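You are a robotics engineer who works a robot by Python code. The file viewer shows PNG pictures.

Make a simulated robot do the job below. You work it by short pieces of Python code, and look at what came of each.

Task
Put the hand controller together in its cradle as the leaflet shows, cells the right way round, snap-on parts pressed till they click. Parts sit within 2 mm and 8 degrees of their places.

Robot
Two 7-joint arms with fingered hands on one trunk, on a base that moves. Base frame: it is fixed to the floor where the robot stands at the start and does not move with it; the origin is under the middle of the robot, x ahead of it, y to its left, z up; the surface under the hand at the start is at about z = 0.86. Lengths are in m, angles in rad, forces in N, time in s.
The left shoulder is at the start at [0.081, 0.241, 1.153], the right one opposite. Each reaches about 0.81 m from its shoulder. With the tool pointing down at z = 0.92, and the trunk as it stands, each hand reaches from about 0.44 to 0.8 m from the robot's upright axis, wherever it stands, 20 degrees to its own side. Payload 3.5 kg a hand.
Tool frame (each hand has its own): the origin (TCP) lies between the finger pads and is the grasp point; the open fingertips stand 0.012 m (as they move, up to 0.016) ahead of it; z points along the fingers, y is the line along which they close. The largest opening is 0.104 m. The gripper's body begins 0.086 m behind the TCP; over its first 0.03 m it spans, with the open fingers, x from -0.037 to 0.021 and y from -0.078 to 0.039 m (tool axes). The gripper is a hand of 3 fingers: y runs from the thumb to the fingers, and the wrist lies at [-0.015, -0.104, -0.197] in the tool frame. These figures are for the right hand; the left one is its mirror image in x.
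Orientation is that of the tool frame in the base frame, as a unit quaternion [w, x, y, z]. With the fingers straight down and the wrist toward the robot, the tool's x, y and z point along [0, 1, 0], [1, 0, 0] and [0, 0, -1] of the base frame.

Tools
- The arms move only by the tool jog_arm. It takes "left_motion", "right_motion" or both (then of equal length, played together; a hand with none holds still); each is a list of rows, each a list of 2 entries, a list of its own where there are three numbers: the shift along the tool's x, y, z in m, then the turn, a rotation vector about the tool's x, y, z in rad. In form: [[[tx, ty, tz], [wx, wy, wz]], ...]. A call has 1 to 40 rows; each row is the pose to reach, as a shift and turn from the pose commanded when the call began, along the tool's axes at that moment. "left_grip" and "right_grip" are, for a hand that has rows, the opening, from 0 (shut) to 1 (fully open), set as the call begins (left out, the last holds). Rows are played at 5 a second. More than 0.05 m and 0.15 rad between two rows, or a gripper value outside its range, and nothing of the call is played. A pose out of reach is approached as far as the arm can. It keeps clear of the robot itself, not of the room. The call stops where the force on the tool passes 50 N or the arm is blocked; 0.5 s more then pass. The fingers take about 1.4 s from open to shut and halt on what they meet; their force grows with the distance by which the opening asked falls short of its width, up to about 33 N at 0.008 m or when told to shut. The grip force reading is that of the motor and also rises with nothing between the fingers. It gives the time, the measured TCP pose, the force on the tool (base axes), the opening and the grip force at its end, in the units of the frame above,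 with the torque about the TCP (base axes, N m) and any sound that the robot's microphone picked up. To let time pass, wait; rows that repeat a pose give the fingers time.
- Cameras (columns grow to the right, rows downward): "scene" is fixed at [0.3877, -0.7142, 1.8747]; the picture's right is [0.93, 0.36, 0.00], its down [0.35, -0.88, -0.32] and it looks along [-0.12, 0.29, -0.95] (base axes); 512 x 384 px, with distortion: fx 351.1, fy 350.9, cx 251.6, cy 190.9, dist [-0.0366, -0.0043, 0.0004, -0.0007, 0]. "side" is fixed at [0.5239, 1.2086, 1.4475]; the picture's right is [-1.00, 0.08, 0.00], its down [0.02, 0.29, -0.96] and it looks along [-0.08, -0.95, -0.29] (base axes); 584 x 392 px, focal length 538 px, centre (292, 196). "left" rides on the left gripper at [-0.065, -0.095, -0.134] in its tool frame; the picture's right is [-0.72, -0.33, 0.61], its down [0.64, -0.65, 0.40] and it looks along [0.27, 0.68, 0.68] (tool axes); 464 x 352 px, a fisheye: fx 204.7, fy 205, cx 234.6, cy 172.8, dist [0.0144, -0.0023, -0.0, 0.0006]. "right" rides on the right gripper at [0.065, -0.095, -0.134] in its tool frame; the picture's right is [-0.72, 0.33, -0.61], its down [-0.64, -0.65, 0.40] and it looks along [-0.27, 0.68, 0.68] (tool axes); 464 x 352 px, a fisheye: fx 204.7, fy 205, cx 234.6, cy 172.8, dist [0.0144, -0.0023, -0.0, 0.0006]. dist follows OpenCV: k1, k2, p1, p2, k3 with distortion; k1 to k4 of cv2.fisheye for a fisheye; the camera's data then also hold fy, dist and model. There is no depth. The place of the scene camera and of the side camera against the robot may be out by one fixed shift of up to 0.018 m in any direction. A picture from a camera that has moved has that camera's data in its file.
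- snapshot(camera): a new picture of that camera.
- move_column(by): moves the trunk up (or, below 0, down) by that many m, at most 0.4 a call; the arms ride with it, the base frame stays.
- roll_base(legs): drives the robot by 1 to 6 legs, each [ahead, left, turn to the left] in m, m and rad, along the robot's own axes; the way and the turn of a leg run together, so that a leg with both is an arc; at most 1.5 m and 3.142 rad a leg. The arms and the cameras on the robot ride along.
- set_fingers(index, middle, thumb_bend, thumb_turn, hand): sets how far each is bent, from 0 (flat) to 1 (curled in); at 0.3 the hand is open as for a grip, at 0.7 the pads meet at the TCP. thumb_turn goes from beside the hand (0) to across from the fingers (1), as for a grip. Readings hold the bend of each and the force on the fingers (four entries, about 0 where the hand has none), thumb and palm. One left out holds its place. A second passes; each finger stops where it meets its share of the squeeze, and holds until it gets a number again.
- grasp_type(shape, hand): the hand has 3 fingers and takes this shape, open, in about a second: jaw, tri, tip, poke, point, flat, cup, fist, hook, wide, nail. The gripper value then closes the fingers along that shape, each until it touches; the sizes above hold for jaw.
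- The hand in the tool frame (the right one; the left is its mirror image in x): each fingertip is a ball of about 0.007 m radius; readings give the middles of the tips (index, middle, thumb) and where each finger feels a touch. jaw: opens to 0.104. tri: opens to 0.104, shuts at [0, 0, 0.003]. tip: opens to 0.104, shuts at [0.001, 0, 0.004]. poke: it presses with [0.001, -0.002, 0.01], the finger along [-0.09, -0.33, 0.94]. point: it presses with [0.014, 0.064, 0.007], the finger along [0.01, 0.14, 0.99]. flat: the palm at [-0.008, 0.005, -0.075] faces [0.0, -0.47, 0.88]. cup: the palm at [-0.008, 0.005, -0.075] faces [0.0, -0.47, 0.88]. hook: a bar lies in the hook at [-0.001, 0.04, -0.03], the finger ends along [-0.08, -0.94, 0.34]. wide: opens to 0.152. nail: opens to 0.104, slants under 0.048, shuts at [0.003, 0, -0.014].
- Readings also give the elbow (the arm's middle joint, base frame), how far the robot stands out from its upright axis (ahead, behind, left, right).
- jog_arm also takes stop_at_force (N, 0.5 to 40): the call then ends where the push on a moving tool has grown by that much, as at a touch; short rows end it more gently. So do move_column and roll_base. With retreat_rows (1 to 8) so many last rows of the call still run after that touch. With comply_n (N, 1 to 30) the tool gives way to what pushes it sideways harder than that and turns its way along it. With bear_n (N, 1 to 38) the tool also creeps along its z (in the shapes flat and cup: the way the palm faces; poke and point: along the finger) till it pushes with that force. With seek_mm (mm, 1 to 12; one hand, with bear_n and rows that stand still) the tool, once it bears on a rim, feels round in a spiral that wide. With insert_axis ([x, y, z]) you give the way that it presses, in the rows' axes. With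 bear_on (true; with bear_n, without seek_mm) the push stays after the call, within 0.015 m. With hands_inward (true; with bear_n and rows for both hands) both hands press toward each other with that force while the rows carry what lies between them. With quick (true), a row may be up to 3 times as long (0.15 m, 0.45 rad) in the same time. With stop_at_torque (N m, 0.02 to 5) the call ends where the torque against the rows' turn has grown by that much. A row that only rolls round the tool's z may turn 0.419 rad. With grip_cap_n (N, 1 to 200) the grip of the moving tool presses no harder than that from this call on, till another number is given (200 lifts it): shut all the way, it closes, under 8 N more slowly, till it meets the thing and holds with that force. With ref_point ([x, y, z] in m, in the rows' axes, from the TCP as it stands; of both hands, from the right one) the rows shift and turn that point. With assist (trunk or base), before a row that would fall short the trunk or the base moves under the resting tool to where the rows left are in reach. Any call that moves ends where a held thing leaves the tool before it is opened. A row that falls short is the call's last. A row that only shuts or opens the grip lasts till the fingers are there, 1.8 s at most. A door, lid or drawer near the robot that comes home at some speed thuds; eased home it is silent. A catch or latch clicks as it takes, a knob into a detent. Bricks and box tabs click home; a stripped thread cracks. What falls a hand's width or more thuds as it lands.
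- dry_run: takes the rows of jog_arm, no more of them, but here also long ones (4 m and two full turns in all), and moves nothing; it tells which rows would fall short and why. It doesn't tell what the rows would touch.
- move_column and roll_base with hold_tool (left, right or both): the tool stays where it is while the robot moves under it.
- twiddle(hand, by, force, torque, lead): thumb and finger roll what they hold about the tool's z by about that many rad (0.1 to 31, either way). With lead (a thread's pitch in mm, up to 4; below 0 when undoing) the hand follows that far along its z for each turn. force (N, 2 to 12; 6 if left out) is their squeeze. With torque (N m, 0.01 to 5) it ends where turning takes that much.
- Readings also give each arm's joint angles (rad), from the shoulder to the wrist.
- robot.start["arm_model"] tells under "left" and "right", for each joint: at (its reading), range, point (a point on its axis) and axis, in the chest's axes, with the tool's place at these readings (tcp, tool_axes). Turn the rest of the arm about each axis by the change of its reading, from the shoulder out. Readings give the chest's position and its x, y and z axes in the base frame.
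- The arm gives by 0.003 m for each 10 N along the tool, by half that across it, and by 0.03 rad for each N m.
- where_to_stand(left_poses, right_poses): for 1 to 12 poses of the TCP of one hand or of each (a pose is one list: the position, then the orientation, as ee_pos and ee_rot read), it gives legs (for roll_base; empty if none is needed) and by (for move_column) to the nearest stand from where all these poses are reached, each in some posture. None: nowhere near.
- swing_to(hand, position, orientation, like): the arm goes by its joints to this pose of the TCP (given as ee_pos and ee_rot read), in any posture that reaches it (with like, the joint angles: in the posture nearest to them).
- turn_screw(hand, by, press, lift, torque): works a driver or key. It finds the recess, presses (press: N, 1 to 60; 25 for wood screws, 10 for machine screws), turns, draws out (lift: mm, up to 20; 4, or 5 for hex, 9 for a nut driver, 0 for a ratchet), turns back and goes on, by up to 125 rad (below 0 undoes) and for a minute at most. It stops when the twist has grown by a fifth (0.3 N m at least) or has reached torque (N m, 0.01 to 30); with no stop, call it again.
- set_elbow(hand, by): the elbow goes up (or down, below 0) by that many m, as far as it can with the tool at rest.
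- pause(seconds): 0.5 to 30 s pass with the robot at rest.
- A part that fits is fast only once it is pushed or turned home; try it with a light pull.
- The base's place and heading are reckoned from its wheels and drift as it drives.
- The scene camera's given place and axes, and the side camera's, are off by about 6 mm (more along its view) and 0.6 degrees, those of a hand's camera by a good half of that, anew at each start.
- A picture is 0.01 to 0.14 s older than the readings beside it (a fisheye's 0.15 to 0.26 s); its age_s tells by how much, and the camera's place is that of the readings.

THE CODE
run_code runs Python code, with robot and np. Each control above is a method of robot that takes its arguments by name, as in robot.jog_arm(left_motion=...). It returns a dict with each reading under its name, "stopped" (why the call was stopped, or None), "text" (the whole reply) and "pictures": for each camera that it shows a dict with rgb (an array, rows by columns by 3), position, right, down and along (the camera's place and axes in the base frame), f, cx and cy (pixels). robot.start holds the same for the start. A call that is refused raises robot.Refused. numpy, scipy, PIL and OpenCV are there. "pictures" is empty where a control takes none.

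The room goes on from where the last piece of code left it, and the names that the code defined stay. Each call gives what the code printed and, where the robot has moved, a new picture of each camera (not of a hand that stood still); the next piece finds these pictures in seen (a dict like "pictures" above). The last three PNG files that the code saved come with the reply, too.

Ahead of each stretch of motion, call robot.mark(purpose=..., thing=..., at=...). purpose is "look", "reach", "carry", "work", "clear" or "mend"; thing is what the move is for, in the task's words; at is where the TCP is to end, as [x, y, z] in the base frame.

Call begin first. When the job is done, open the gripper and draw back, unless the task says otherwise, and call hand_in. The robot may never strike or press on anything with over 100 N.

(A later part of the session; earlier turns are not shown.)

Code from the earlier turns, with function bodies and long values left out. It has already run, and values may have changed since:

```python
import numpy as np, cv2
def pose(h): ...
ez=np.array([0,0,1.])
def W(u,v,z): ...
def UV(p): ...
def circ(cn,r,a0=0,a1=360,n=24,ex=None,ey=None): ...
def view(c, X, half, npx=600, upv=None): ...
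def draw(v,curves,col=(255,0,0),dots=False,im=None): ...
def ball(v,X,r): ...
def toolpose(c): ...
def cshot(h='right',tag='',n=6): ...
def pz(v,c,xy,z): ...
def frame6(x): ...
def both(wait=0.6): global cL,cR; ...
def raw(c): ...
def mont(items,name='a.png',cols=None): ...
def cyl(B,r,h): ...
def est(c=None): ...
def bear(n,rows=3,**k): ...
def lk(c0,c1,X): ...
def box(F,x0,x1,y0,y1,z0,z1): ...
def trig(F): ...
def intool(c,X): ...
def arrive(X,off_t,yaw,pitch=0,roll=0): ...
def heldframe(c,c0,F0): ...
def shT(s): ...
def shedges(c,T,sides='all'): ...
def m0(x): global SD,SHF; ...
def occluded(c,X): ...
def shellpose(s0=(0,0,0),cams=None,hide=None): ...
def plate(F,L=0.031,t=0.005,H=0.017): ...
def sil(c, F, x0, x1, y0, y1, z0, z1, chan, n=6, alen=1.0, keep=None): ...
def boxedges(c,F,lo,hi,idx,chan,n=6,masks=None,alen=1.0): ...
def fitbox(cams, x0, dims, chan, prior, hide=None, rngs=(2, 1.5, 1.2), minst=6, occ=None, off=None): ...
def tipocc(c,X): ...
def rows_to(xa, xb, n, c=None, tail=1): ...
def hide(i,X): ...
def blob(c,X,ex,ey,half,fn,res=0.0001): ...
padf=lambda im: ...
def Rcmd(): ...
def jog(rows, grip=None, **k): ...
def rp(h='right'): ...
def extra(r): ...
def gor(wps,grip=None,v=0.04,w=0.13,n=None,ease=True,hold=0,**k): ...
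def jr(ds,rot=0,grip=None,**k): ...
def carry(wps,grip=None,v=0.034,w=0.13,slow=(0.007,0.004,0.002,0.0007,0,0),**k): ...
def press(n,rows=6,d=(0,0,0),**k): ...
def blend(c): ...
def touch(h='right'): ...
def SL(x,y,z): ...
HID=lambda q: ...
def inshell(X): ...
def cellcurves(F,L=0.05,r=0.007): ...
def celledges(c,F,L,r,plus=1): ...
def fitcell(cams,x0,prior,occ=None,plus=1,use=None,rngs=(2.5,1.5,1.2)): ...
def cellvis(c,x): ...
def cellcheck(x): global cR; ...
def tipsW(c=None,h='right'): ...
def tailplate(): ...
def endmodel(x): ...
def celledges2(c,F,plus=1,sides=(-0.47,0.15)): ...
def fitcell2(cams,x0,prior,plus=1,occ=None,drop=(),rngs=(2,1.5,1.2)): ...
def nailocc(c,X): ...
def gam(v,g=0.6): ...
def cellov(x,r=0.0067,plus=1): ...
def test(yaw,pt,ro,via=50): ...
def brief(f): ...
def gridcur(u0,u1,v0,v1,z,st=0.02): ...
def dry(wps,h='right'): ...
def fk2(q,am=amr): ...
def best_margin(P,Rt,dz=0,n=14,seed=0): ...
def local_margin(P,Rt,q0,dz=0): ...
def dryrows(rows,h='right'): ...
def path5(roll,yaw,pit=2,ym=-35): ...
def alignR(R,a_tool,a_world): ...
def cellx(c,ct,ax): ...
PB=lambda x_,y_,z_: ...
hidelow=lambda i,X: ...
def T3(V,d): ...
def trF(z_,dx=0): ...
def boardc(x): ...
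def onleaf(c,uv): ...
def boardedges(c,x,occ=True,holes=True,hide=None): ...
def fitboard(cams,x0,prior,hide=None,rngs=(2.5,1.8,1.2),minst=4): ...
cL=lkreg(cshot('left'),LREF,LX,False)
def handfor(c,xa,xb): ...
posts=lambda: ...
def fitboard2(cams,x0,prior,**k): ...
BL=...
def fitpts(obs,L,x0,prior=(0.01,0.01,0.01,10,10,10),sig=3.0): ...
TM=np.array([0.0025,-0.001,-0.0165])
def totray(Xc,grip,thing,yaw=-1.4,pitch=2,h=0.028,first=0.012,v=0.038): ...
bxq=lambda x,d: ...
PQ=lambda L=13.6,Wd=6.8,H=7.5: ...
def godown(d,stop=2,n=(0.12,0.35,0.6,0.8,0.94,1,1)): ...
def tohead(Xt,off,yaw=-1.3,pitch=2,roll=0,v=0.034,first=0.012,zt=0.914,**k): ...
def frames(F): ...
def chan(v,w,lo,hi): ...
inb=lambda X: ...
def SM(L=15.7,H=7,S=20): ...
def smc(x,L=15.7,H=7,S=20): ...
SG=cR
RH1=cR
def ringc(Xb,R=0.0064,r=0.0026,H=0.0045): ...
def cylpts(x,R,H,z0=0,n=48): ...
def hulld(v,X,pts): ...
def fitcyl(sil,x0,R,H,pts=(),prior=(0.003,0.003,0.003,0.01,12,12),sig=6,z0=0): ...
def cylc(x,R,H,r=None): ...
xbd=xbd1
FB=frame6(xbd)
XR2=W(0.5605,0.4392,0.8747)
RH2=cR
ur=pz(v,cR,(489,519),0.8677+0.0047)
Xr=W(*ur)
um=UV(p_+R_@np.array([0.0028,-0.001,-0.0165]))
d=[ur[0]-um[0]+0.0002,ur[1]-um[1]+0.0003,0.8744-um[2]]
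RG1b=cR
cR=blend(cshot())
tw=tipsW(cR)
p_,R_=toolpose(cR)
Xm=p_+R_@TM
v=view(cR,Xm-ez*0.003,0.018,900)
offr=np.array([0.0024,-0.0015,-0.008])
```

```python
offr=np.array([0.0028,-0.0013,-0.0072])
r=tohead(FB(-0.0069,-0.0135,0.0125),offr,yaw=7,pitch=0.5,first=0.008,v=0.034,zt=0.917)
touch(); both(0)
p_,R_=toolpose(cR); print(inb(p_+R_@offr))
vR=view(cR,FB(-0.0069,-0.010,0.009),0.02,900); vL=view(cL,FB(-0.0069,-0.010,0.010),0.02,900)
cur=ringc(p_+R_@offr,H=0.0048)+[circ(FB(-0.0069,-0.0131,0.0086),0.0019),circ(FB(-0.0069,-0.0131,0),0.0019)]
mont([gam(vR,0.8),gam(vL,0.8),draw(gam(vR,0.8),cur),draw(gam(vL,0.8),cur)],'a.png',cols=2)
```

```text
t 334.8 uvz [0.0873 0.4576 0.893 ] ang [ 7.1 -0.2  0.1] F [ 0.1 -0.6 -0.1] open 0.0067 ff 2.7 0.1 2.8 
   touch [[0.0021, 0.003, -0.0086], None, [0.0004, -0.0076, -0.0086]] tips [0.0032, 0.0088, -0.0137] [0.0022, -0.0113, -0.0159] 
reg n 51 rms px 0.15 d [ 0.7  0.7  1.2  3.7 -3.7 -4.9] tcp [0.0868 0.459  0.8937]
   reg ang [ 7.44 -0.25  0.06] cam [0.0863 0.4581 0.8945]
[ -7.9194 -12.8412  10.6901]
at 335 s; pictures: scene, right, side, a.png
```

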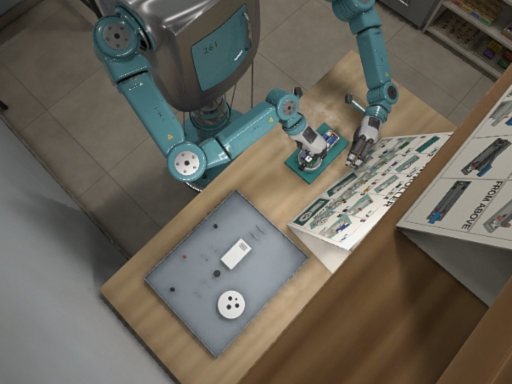

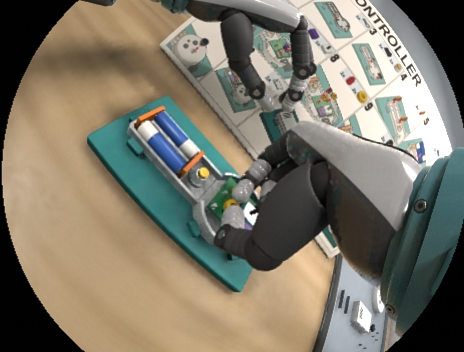

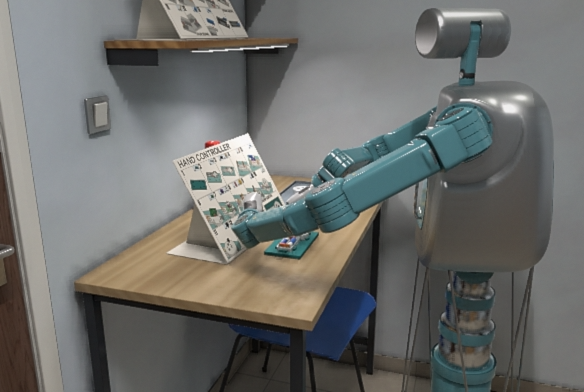

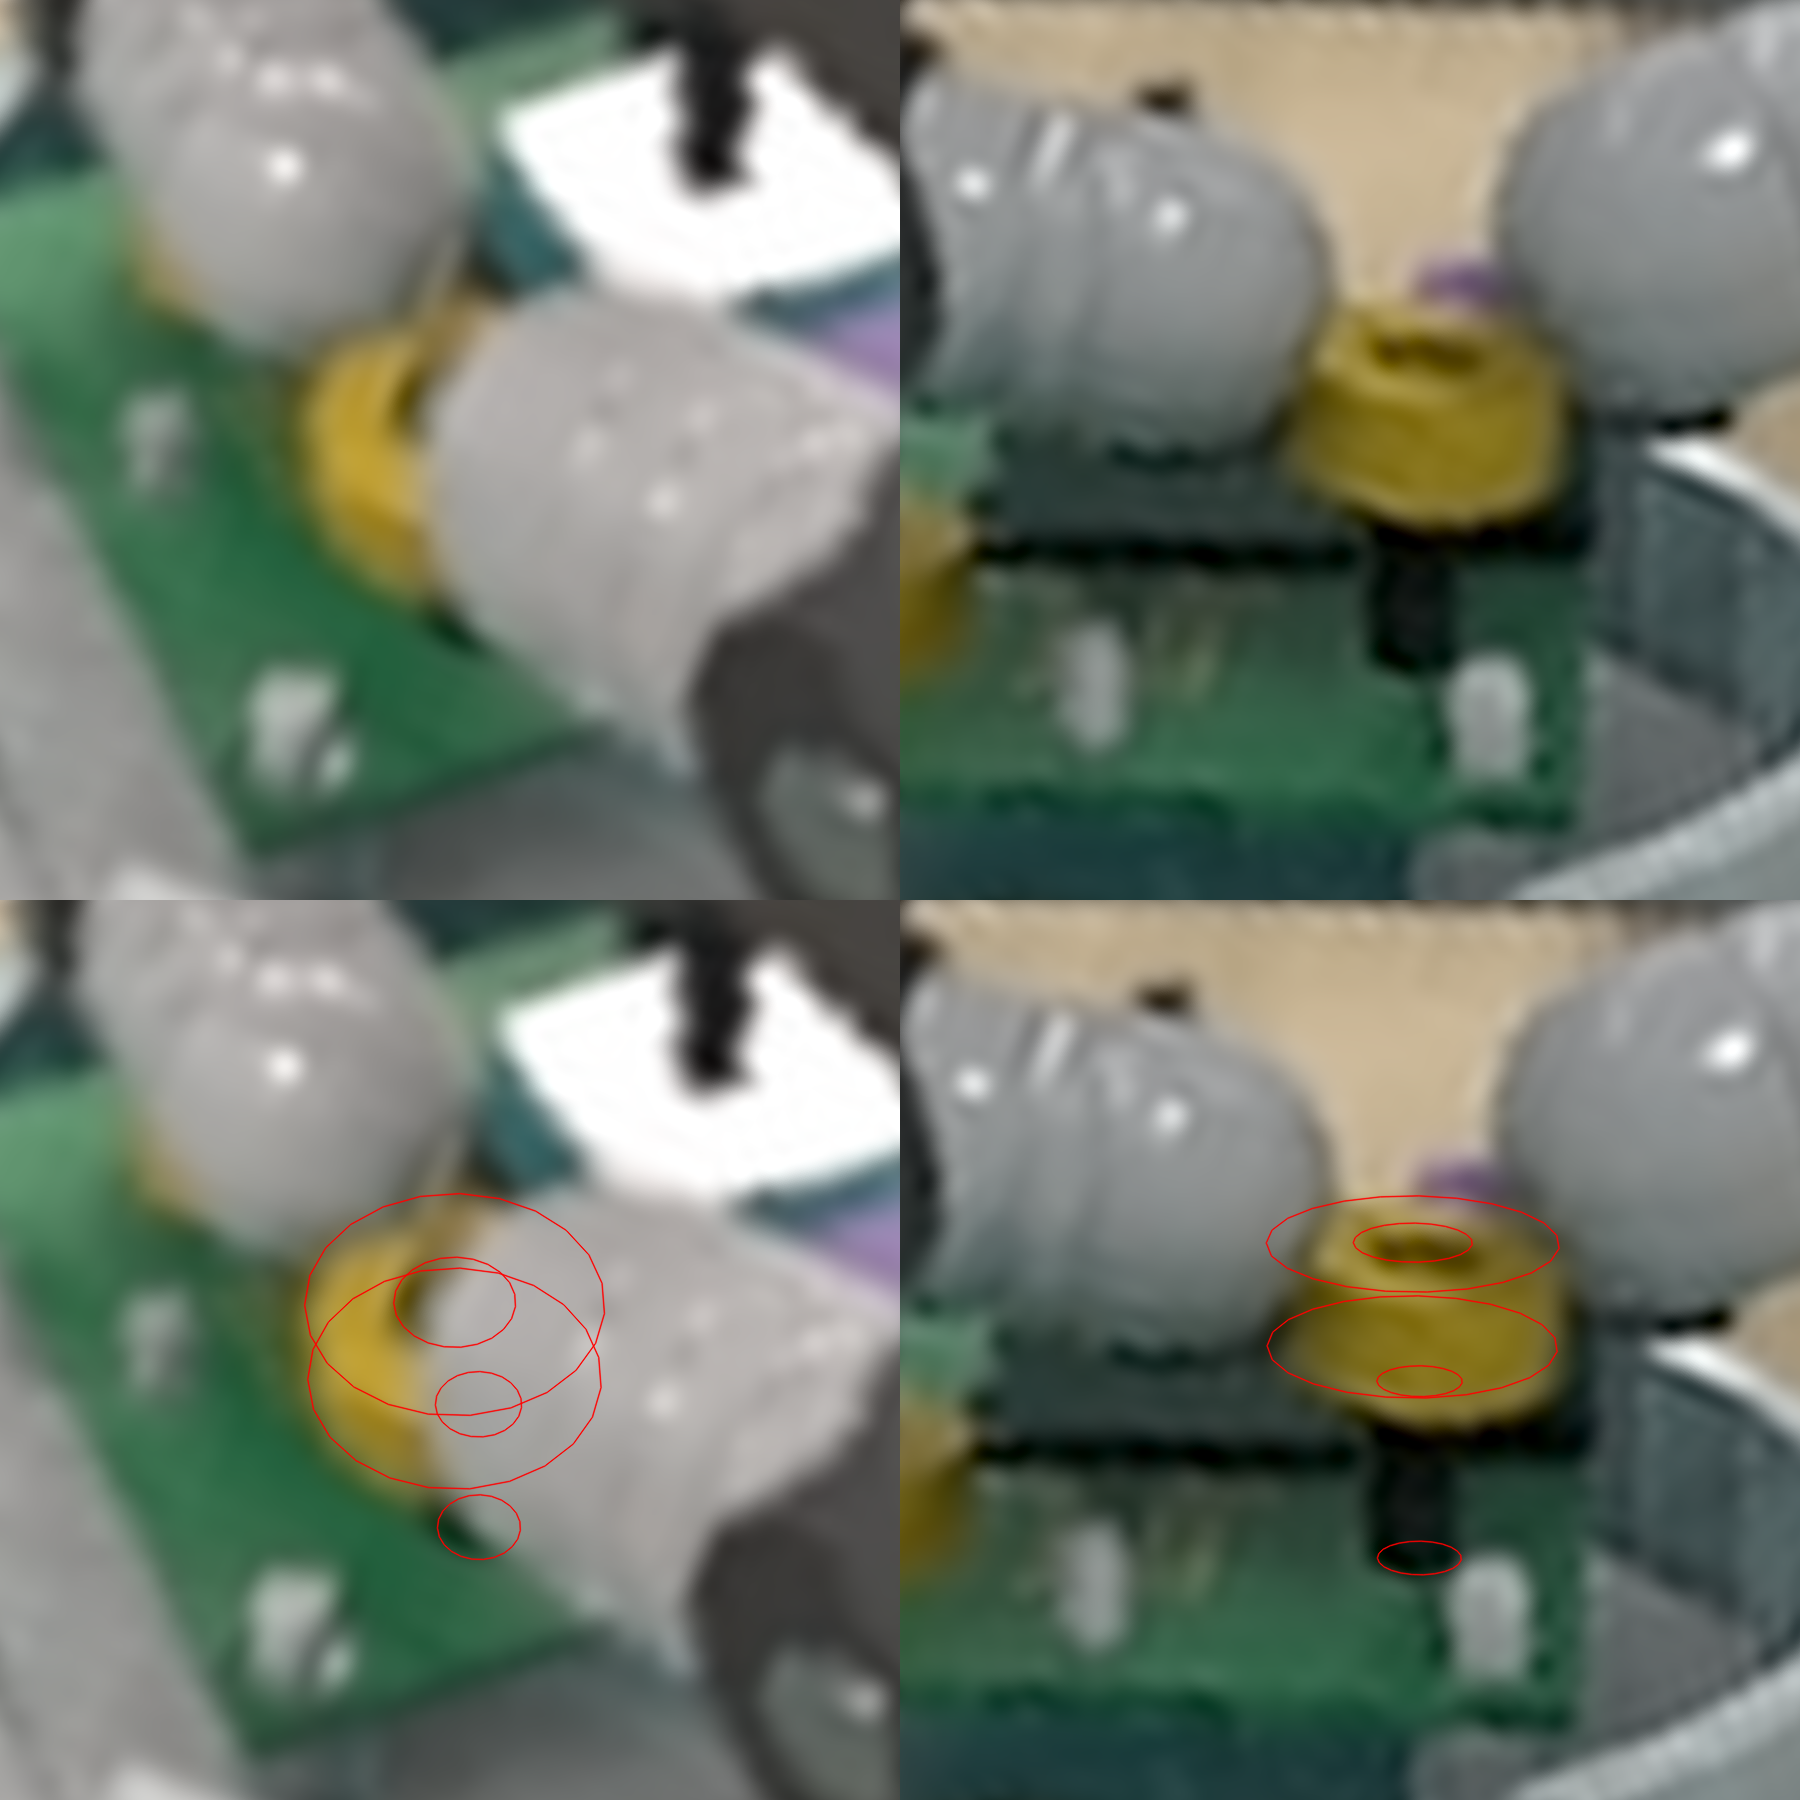

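```python
xbd1=fitpts([(vR,dict(NL=(252,835),ledt=(160,415),ledb=(162,475),hNL=(298,765))),(vL,dict(NL=(680,805),pNb=(513,660),ledt=(193,640),ledb=(195,738),hNL=(590,765)))],BL,xbd,prior=(0.003,0.003,0.0003,1,0.1,0.1),sig=6)
xbd=xbd1; FB=frame6(xbd)
u_=UV(p_+R_@offr)
xr=fitcyl([(vR,[(302,430),(308,500),(345,565),(400,598),(470,292)]),(vL,[(385,455),(440,505),(520,528),(600,522),(655,480),(662,400),(510,302)])],[u_[0],u_[1],u_[2]-0.001,0,0,0],0.0062,0.005,pts=[(vL,(0,0,0.005),(525,352)),(vR,(-0.0026,0.0005,0.005),(395,405))])
cur=cylc(xr,0.0062,0.005,0.0026)+[circ(FB(-0.0069,-0.0131,0.0086),0.0019),circ(FB(-0.0069,-0.0131,0),0.0019)]
mont([draw(gam(vR,0.8),cur),draw(gam(vL,0.8),cur)],'a.png',cols=2)
```

```text
pts fit [ 0.0925  0.4702  0.8901 -1.5152 -0.3699 -0.2763] res [-7, 30, -2, -4, 4, 18, 6, -5, 5, 2, 0, 0, -5, -18, -3, 8, 0, -7]
cyl fit [ 0.0841  0.4574  0.9003 -0.     -3.9679  7.3495] inb [ -8.  -13.1  10.2] res [-4, -3, 1, 0, -11, 10, -2, -7, -6, -6, 0, 3, 0, 3, -5, 29]
at 335 s; pictures: a.png
```

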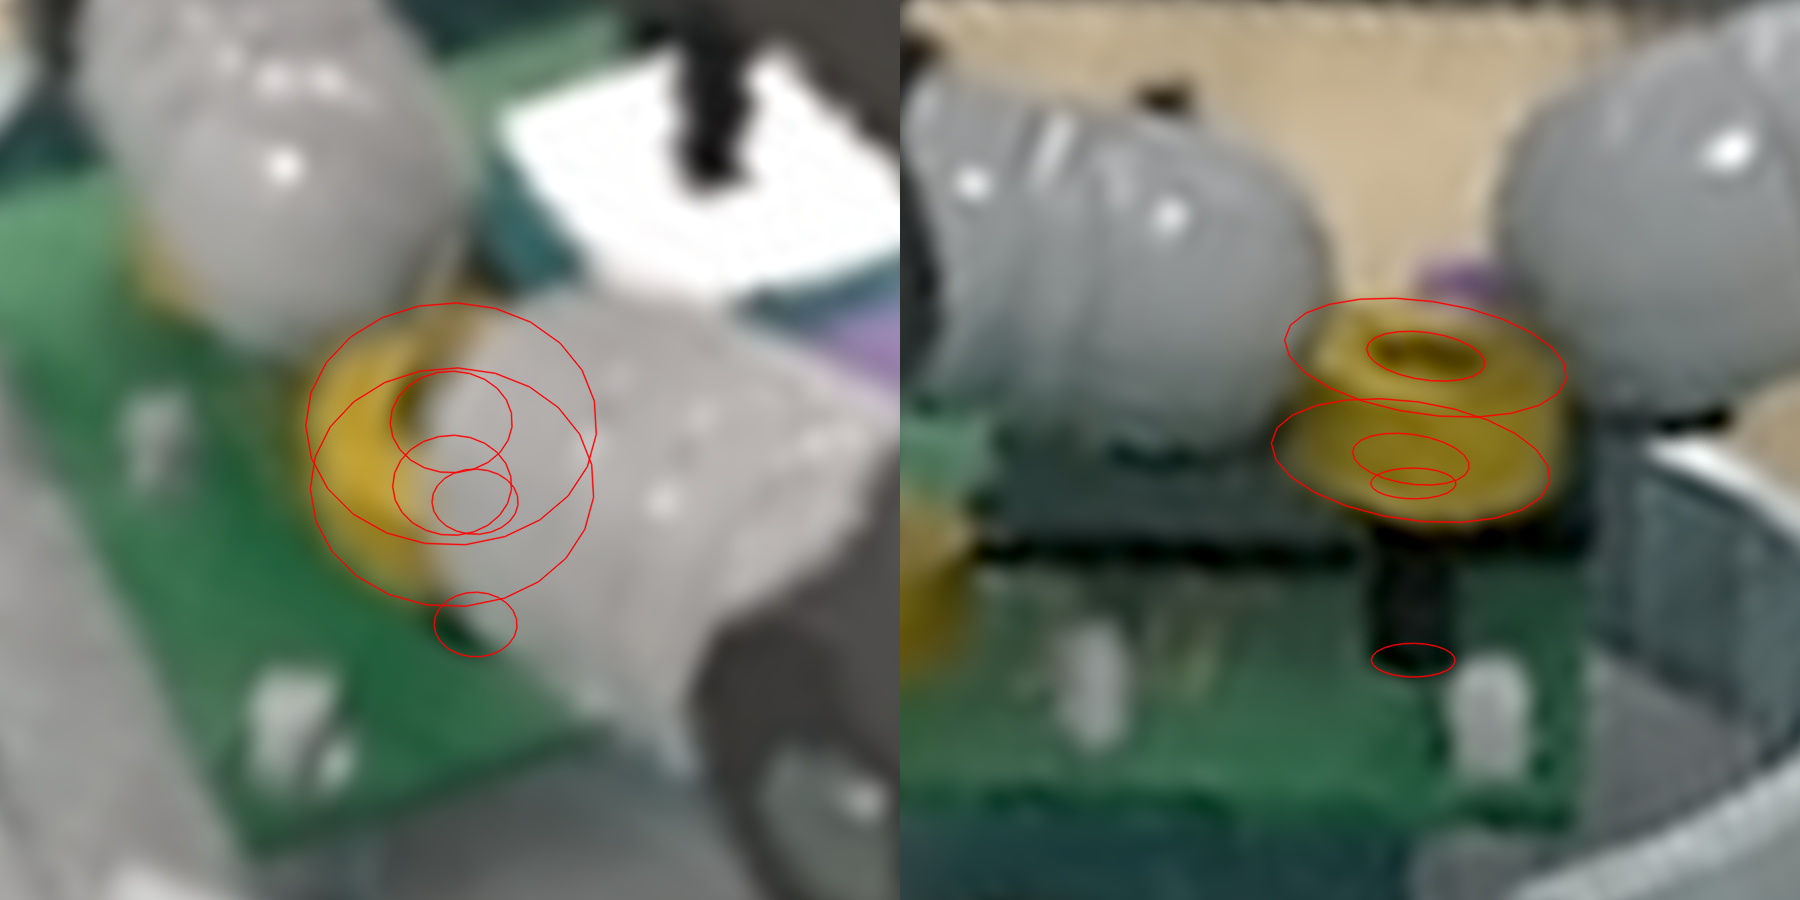

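```python
RC0=cR; xr0=xr.copy()
r=jr([(0.001,0.0003,-0.0003),(0.0011,0.0003,-0.0006),(0.0011,0.0003,-0.0006)],stop_at_force=1.5)
both(0)
xr=heldframe(cR,RC0,frame6(xr0)); print(inb(W(*xr[:3])))
vR=view(cR,FB(-0.0069,-0.011,0.009),0.018,900); vL=view(cL,FB(-0.0069,-0.011,0.009),0.018,900)
cur=cylc(xr,0.0062,0.005,0.0026)+[circ(FB(-0.0069,-0.0131,0.0086),0.0019),circ(FB(-0.0069,-0.0131,0),0.0019)]
mont([draw(gam(vR,0.8),cur),draw(gam(vL,0.8),cur)],'a.png',cols=2)
```

```text
t 335.6 uvz [0.0884 0.4594 0.8948] ang [ 7.1 -0.2  0.1] F [-0.2 -0.1 -0.4] open 0.0067 ff 2.7 0.0 2.8 
reg n 48 rms px 0.09 d [-0.6 -1.   1.6 -0.7 -0.1 -0.3] tcp [0.0889 0.4598 0.893 ]
   reg ang [ 7.09 -0.3   0.17] cam [0.0896 0.4585 0.8941]
[ -5.9017 -12.1973   9.4507]
at 336 s; pictures: scene, side, a.png
```

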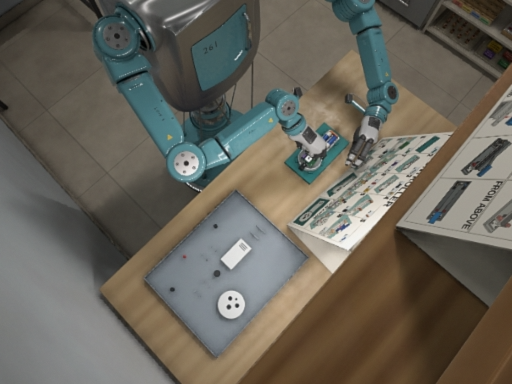

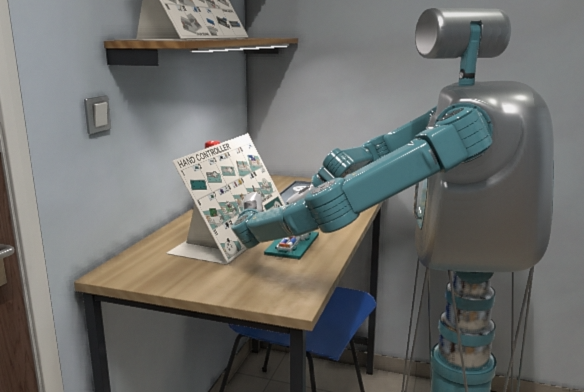

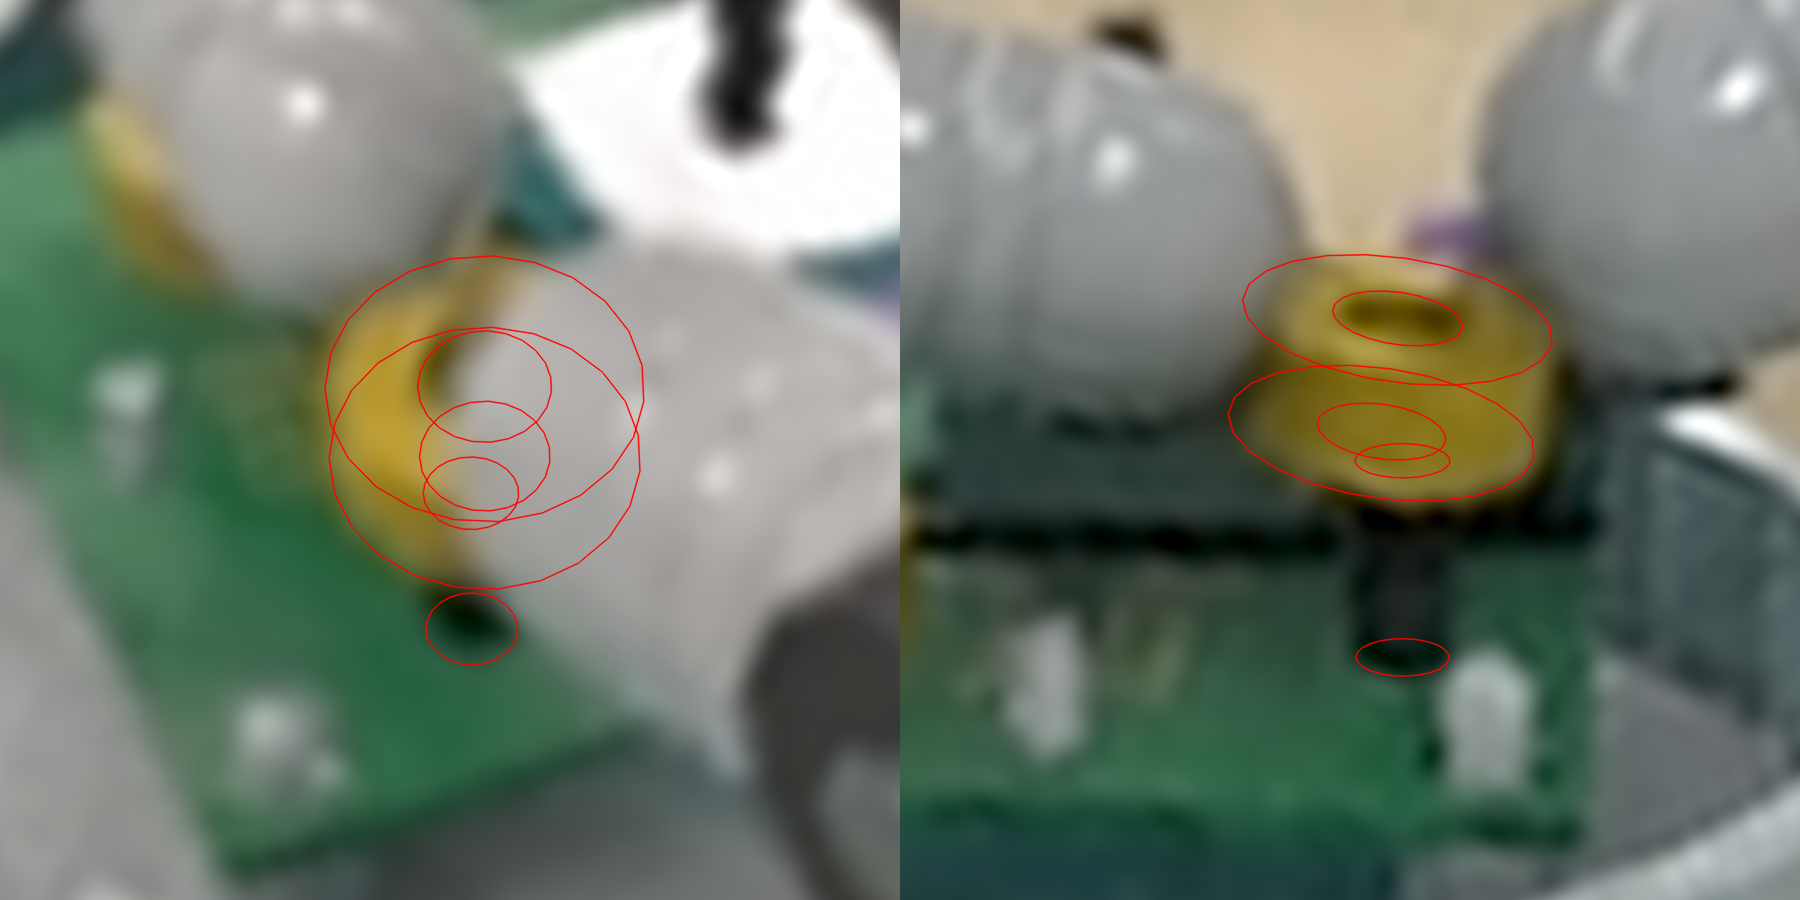

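```python
r=jr([(-0.0005,-0.0002,-0.001),(-0.0006,-0.0003,-0.0025),(-0.0006,-0.0003,-0.004),(-0.0006,-0.0003,-0.005),(-0.0006,-0.0003,-0.0051)],stop_at_force=1.8)
touch(); both(0)
xr=heldframe(cR,RC0,frame6(xr0)); print(inb(W(*xr[:3])))
vR=view(cR,FB(-0.0069,-0.006,0.007),0.024,900); vL=view(cL,FB(-0.0069,-0.003,0.008),0.024,900)
cur=cylc(xr,0.0062,0.005,0.0026)+[circ(FB(-0.0069,-0.0131,0.0086),0.0019),circ(FB(-0.0069,-0.0131,0),0.0019)]
mont([gam(vR,0.8),gam(vL,0.8),draw(gam(vR,0.8),cur),draw(gam(vL,0.8),cur)],'a.png',cols=2)
```

```text
t 336.8 uvz [0.0882 0.4588 0.8884] ang [ 7.1 -0.2  0.1] F [-0.3 -0.1  0.6] open 0.0067 ff 4.2 0.0 3.2 
   touch [[0.0024, 0.0041, -0.0094], None, [0.0004, -0.0071, -0.0089]] tips [0.0039, 0.0091, -0.0142] [0.0022, -0.0113, -0.0159] 
reg n 51 rms px 0.09 d [ 1.1 -0.2 -0.  -0.9  1.7  0.2] tcp [0.0887 0.4598 0.8881]
   reg ang [ 7.07 -0.31  0.13] cam [0.0879 0.4592 0.8872]
[ -6.0424 -12.2621   4.566 ]
at 337 s; pictures: scene, right, side, a.png
```

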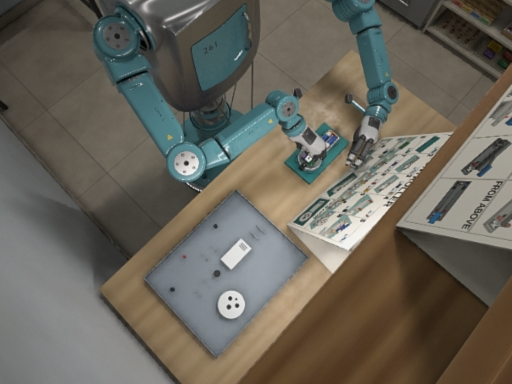

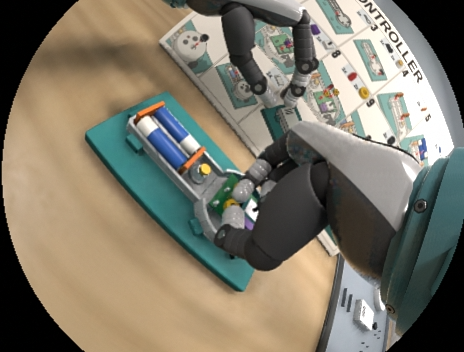

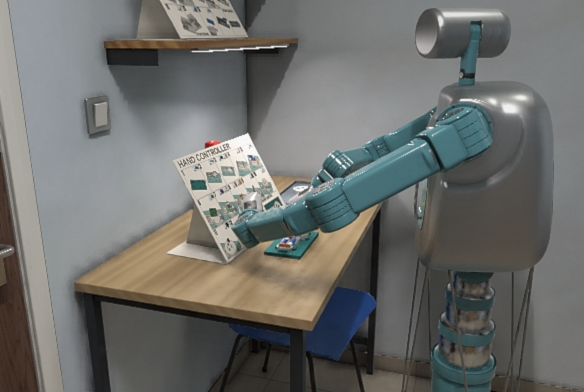

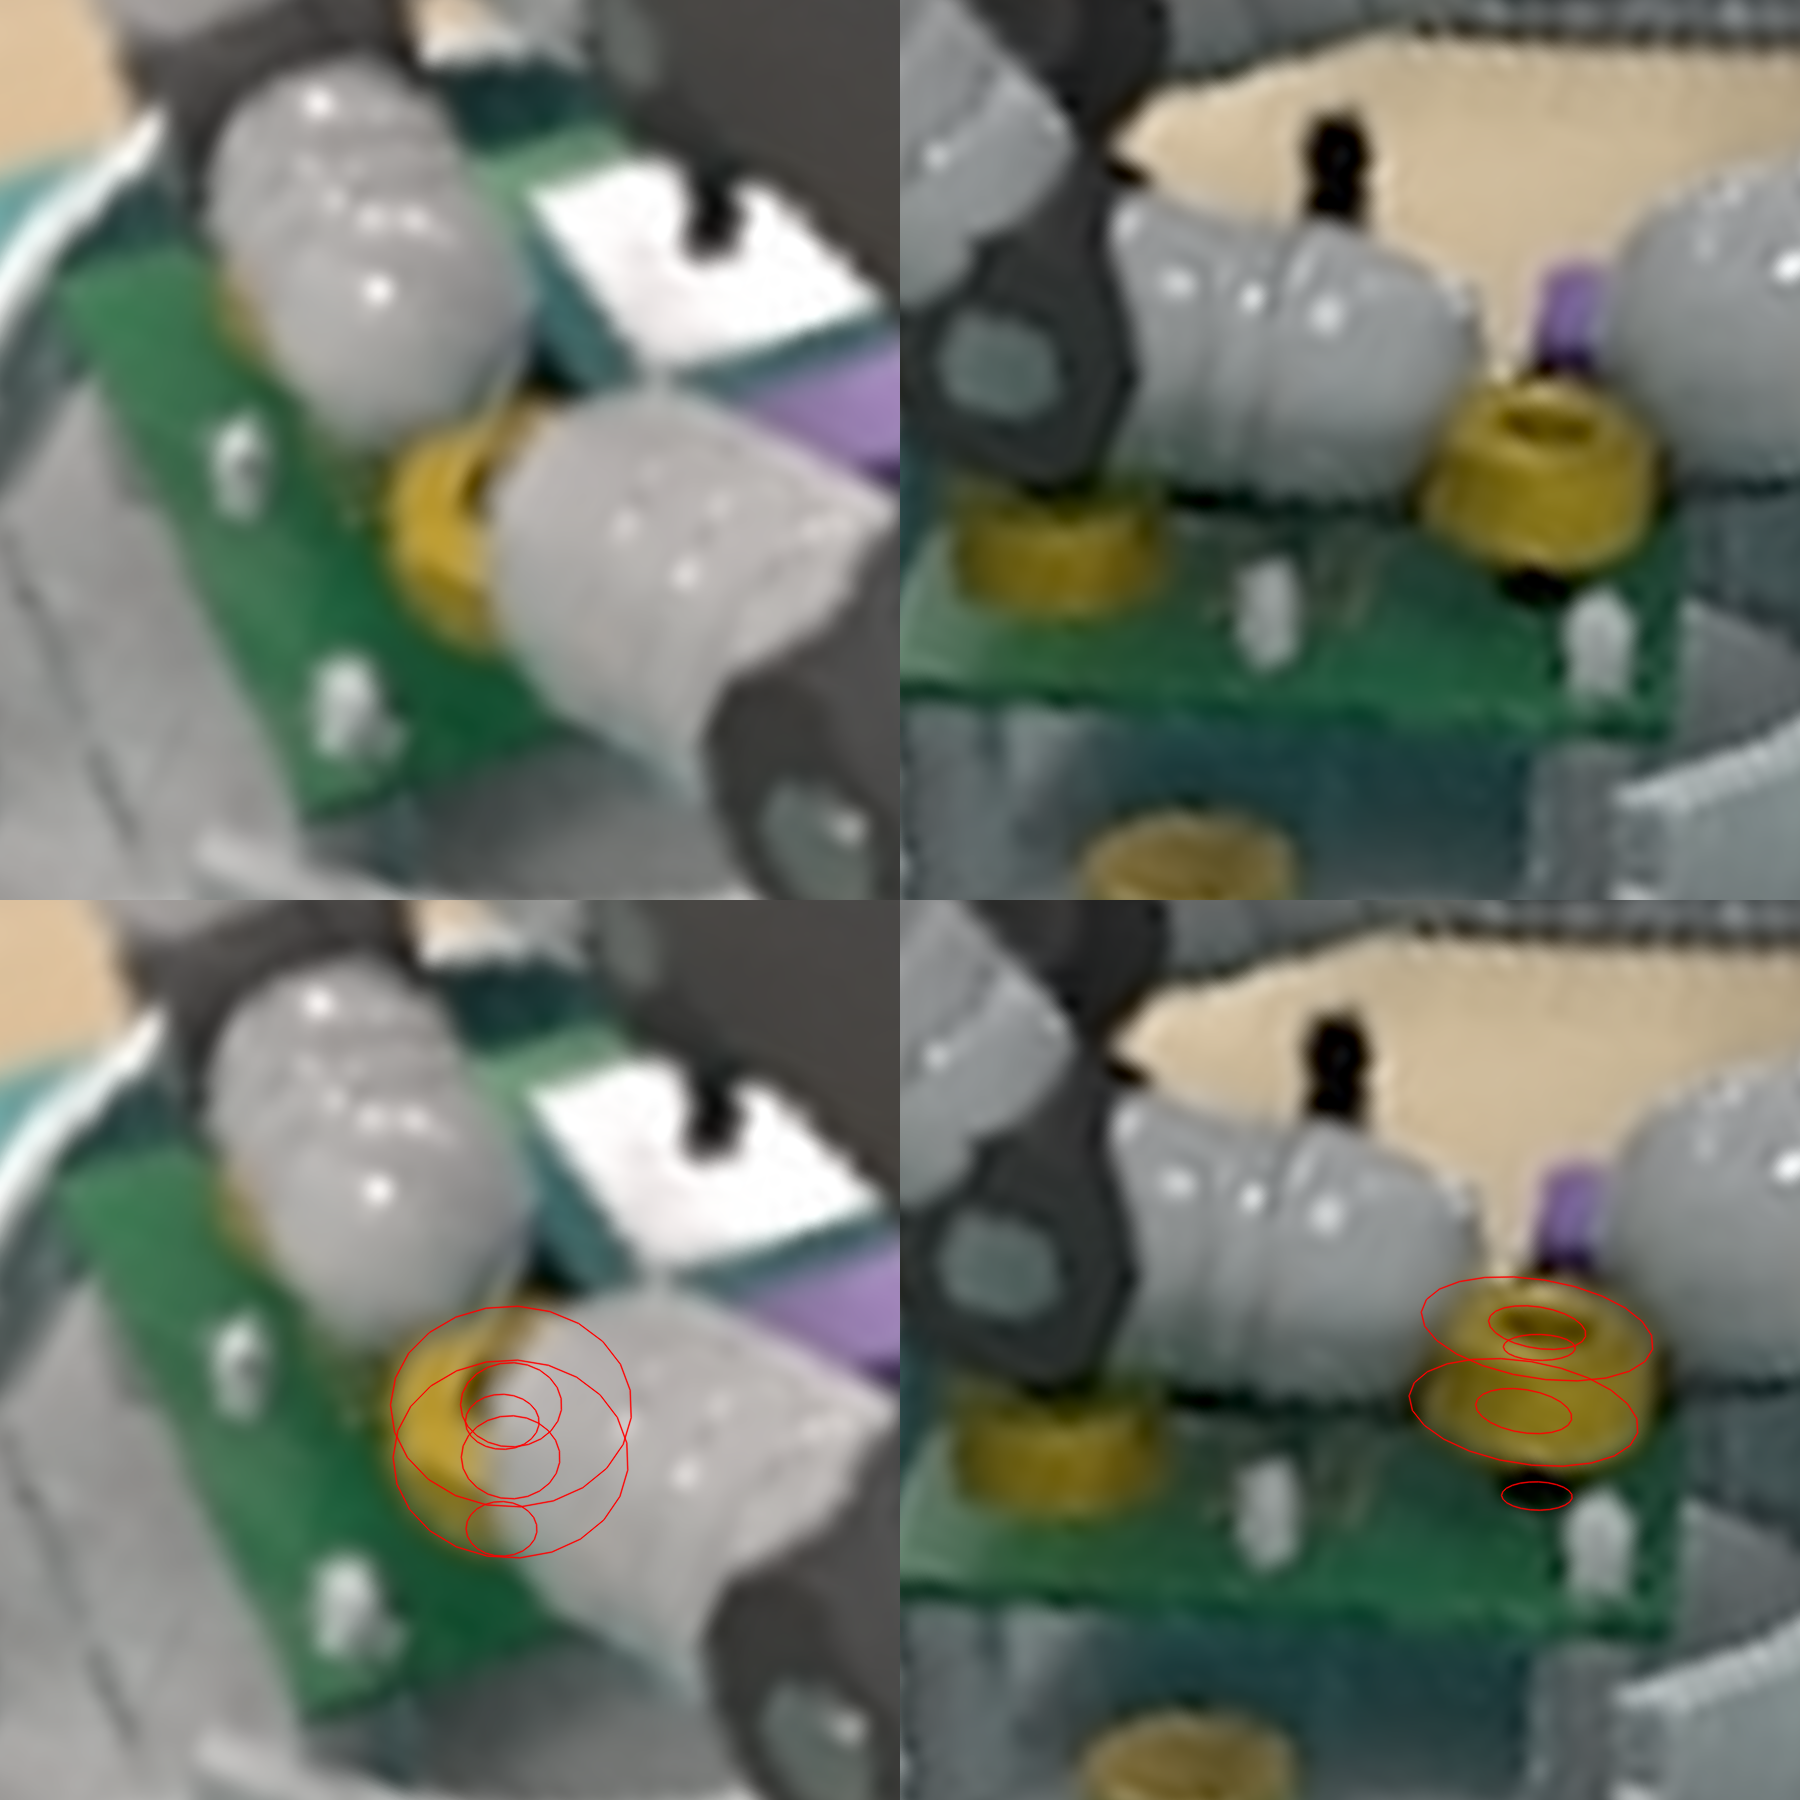

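```python
robot.mark(purpose='clear',thing='yellow ring',at=[float(a) for a in pose('right')[0]+ez*0.016])
r=jr([(0,0,0.0007),(0,0,0.001),(0,0,0.003),(0,0,0.008),(0,0,0.014),(0,0,0.018),(0,0,0.018)],grip=0.12)
both(0)
cur=[]
for s in (1,-1):
    u_=UV(FB(-0.0069,s*0.0131,0)); cur+=cylc(np.array([*u_,0,0,0]),0.0062,0.005)+[circ(FB(-0.0069,s*0.0131,0.0086),0.0019)]
vR=view(cR,FB(-0.0069,0.0,0.004),0.028,900); vL=view(cL,FB(-0.0069,0.0,0.005),0.025,900)
mont([gam(vR,0.8),gam(vL,0.8),draw(gam(vR,0.8),cur),draw(gam(vL,0.8),cur)],'a.png',cols=2)
v=view(RG1b,W(0.5565,0.3995,0.875),0.014,700); v2=view(RH2,W(0.5565,0.3995,0.875),0.014,700); v3=view(RH1,W(0.5565,0.3995,0.875),0.014,700); v4=view(SG,W(0.5565,0.3995,0.875),0.014,700)
mont([v,v2,v3,v4],'b.png',cols=2)
```

```text
t 338.8 uvz [0.0883 0.4582 0.9063] ang [ 7.1 -0.2  0.1] F [-0.2  0.7 -0.1] open 0.014 ff 0.0 0.0 0.0 
reg n 49 rms px 0.11 d [-1.2 -0.8  1.3 -0.3  0.3 -0.1] tcp [0.0881 0.4591 0.9044]
   reg ang [ 7.12 -0.34  0.12] cam [0.0891 0.4583 0.9057]
at 339 s; pictures: scene, right, side, a.png, b.png
```

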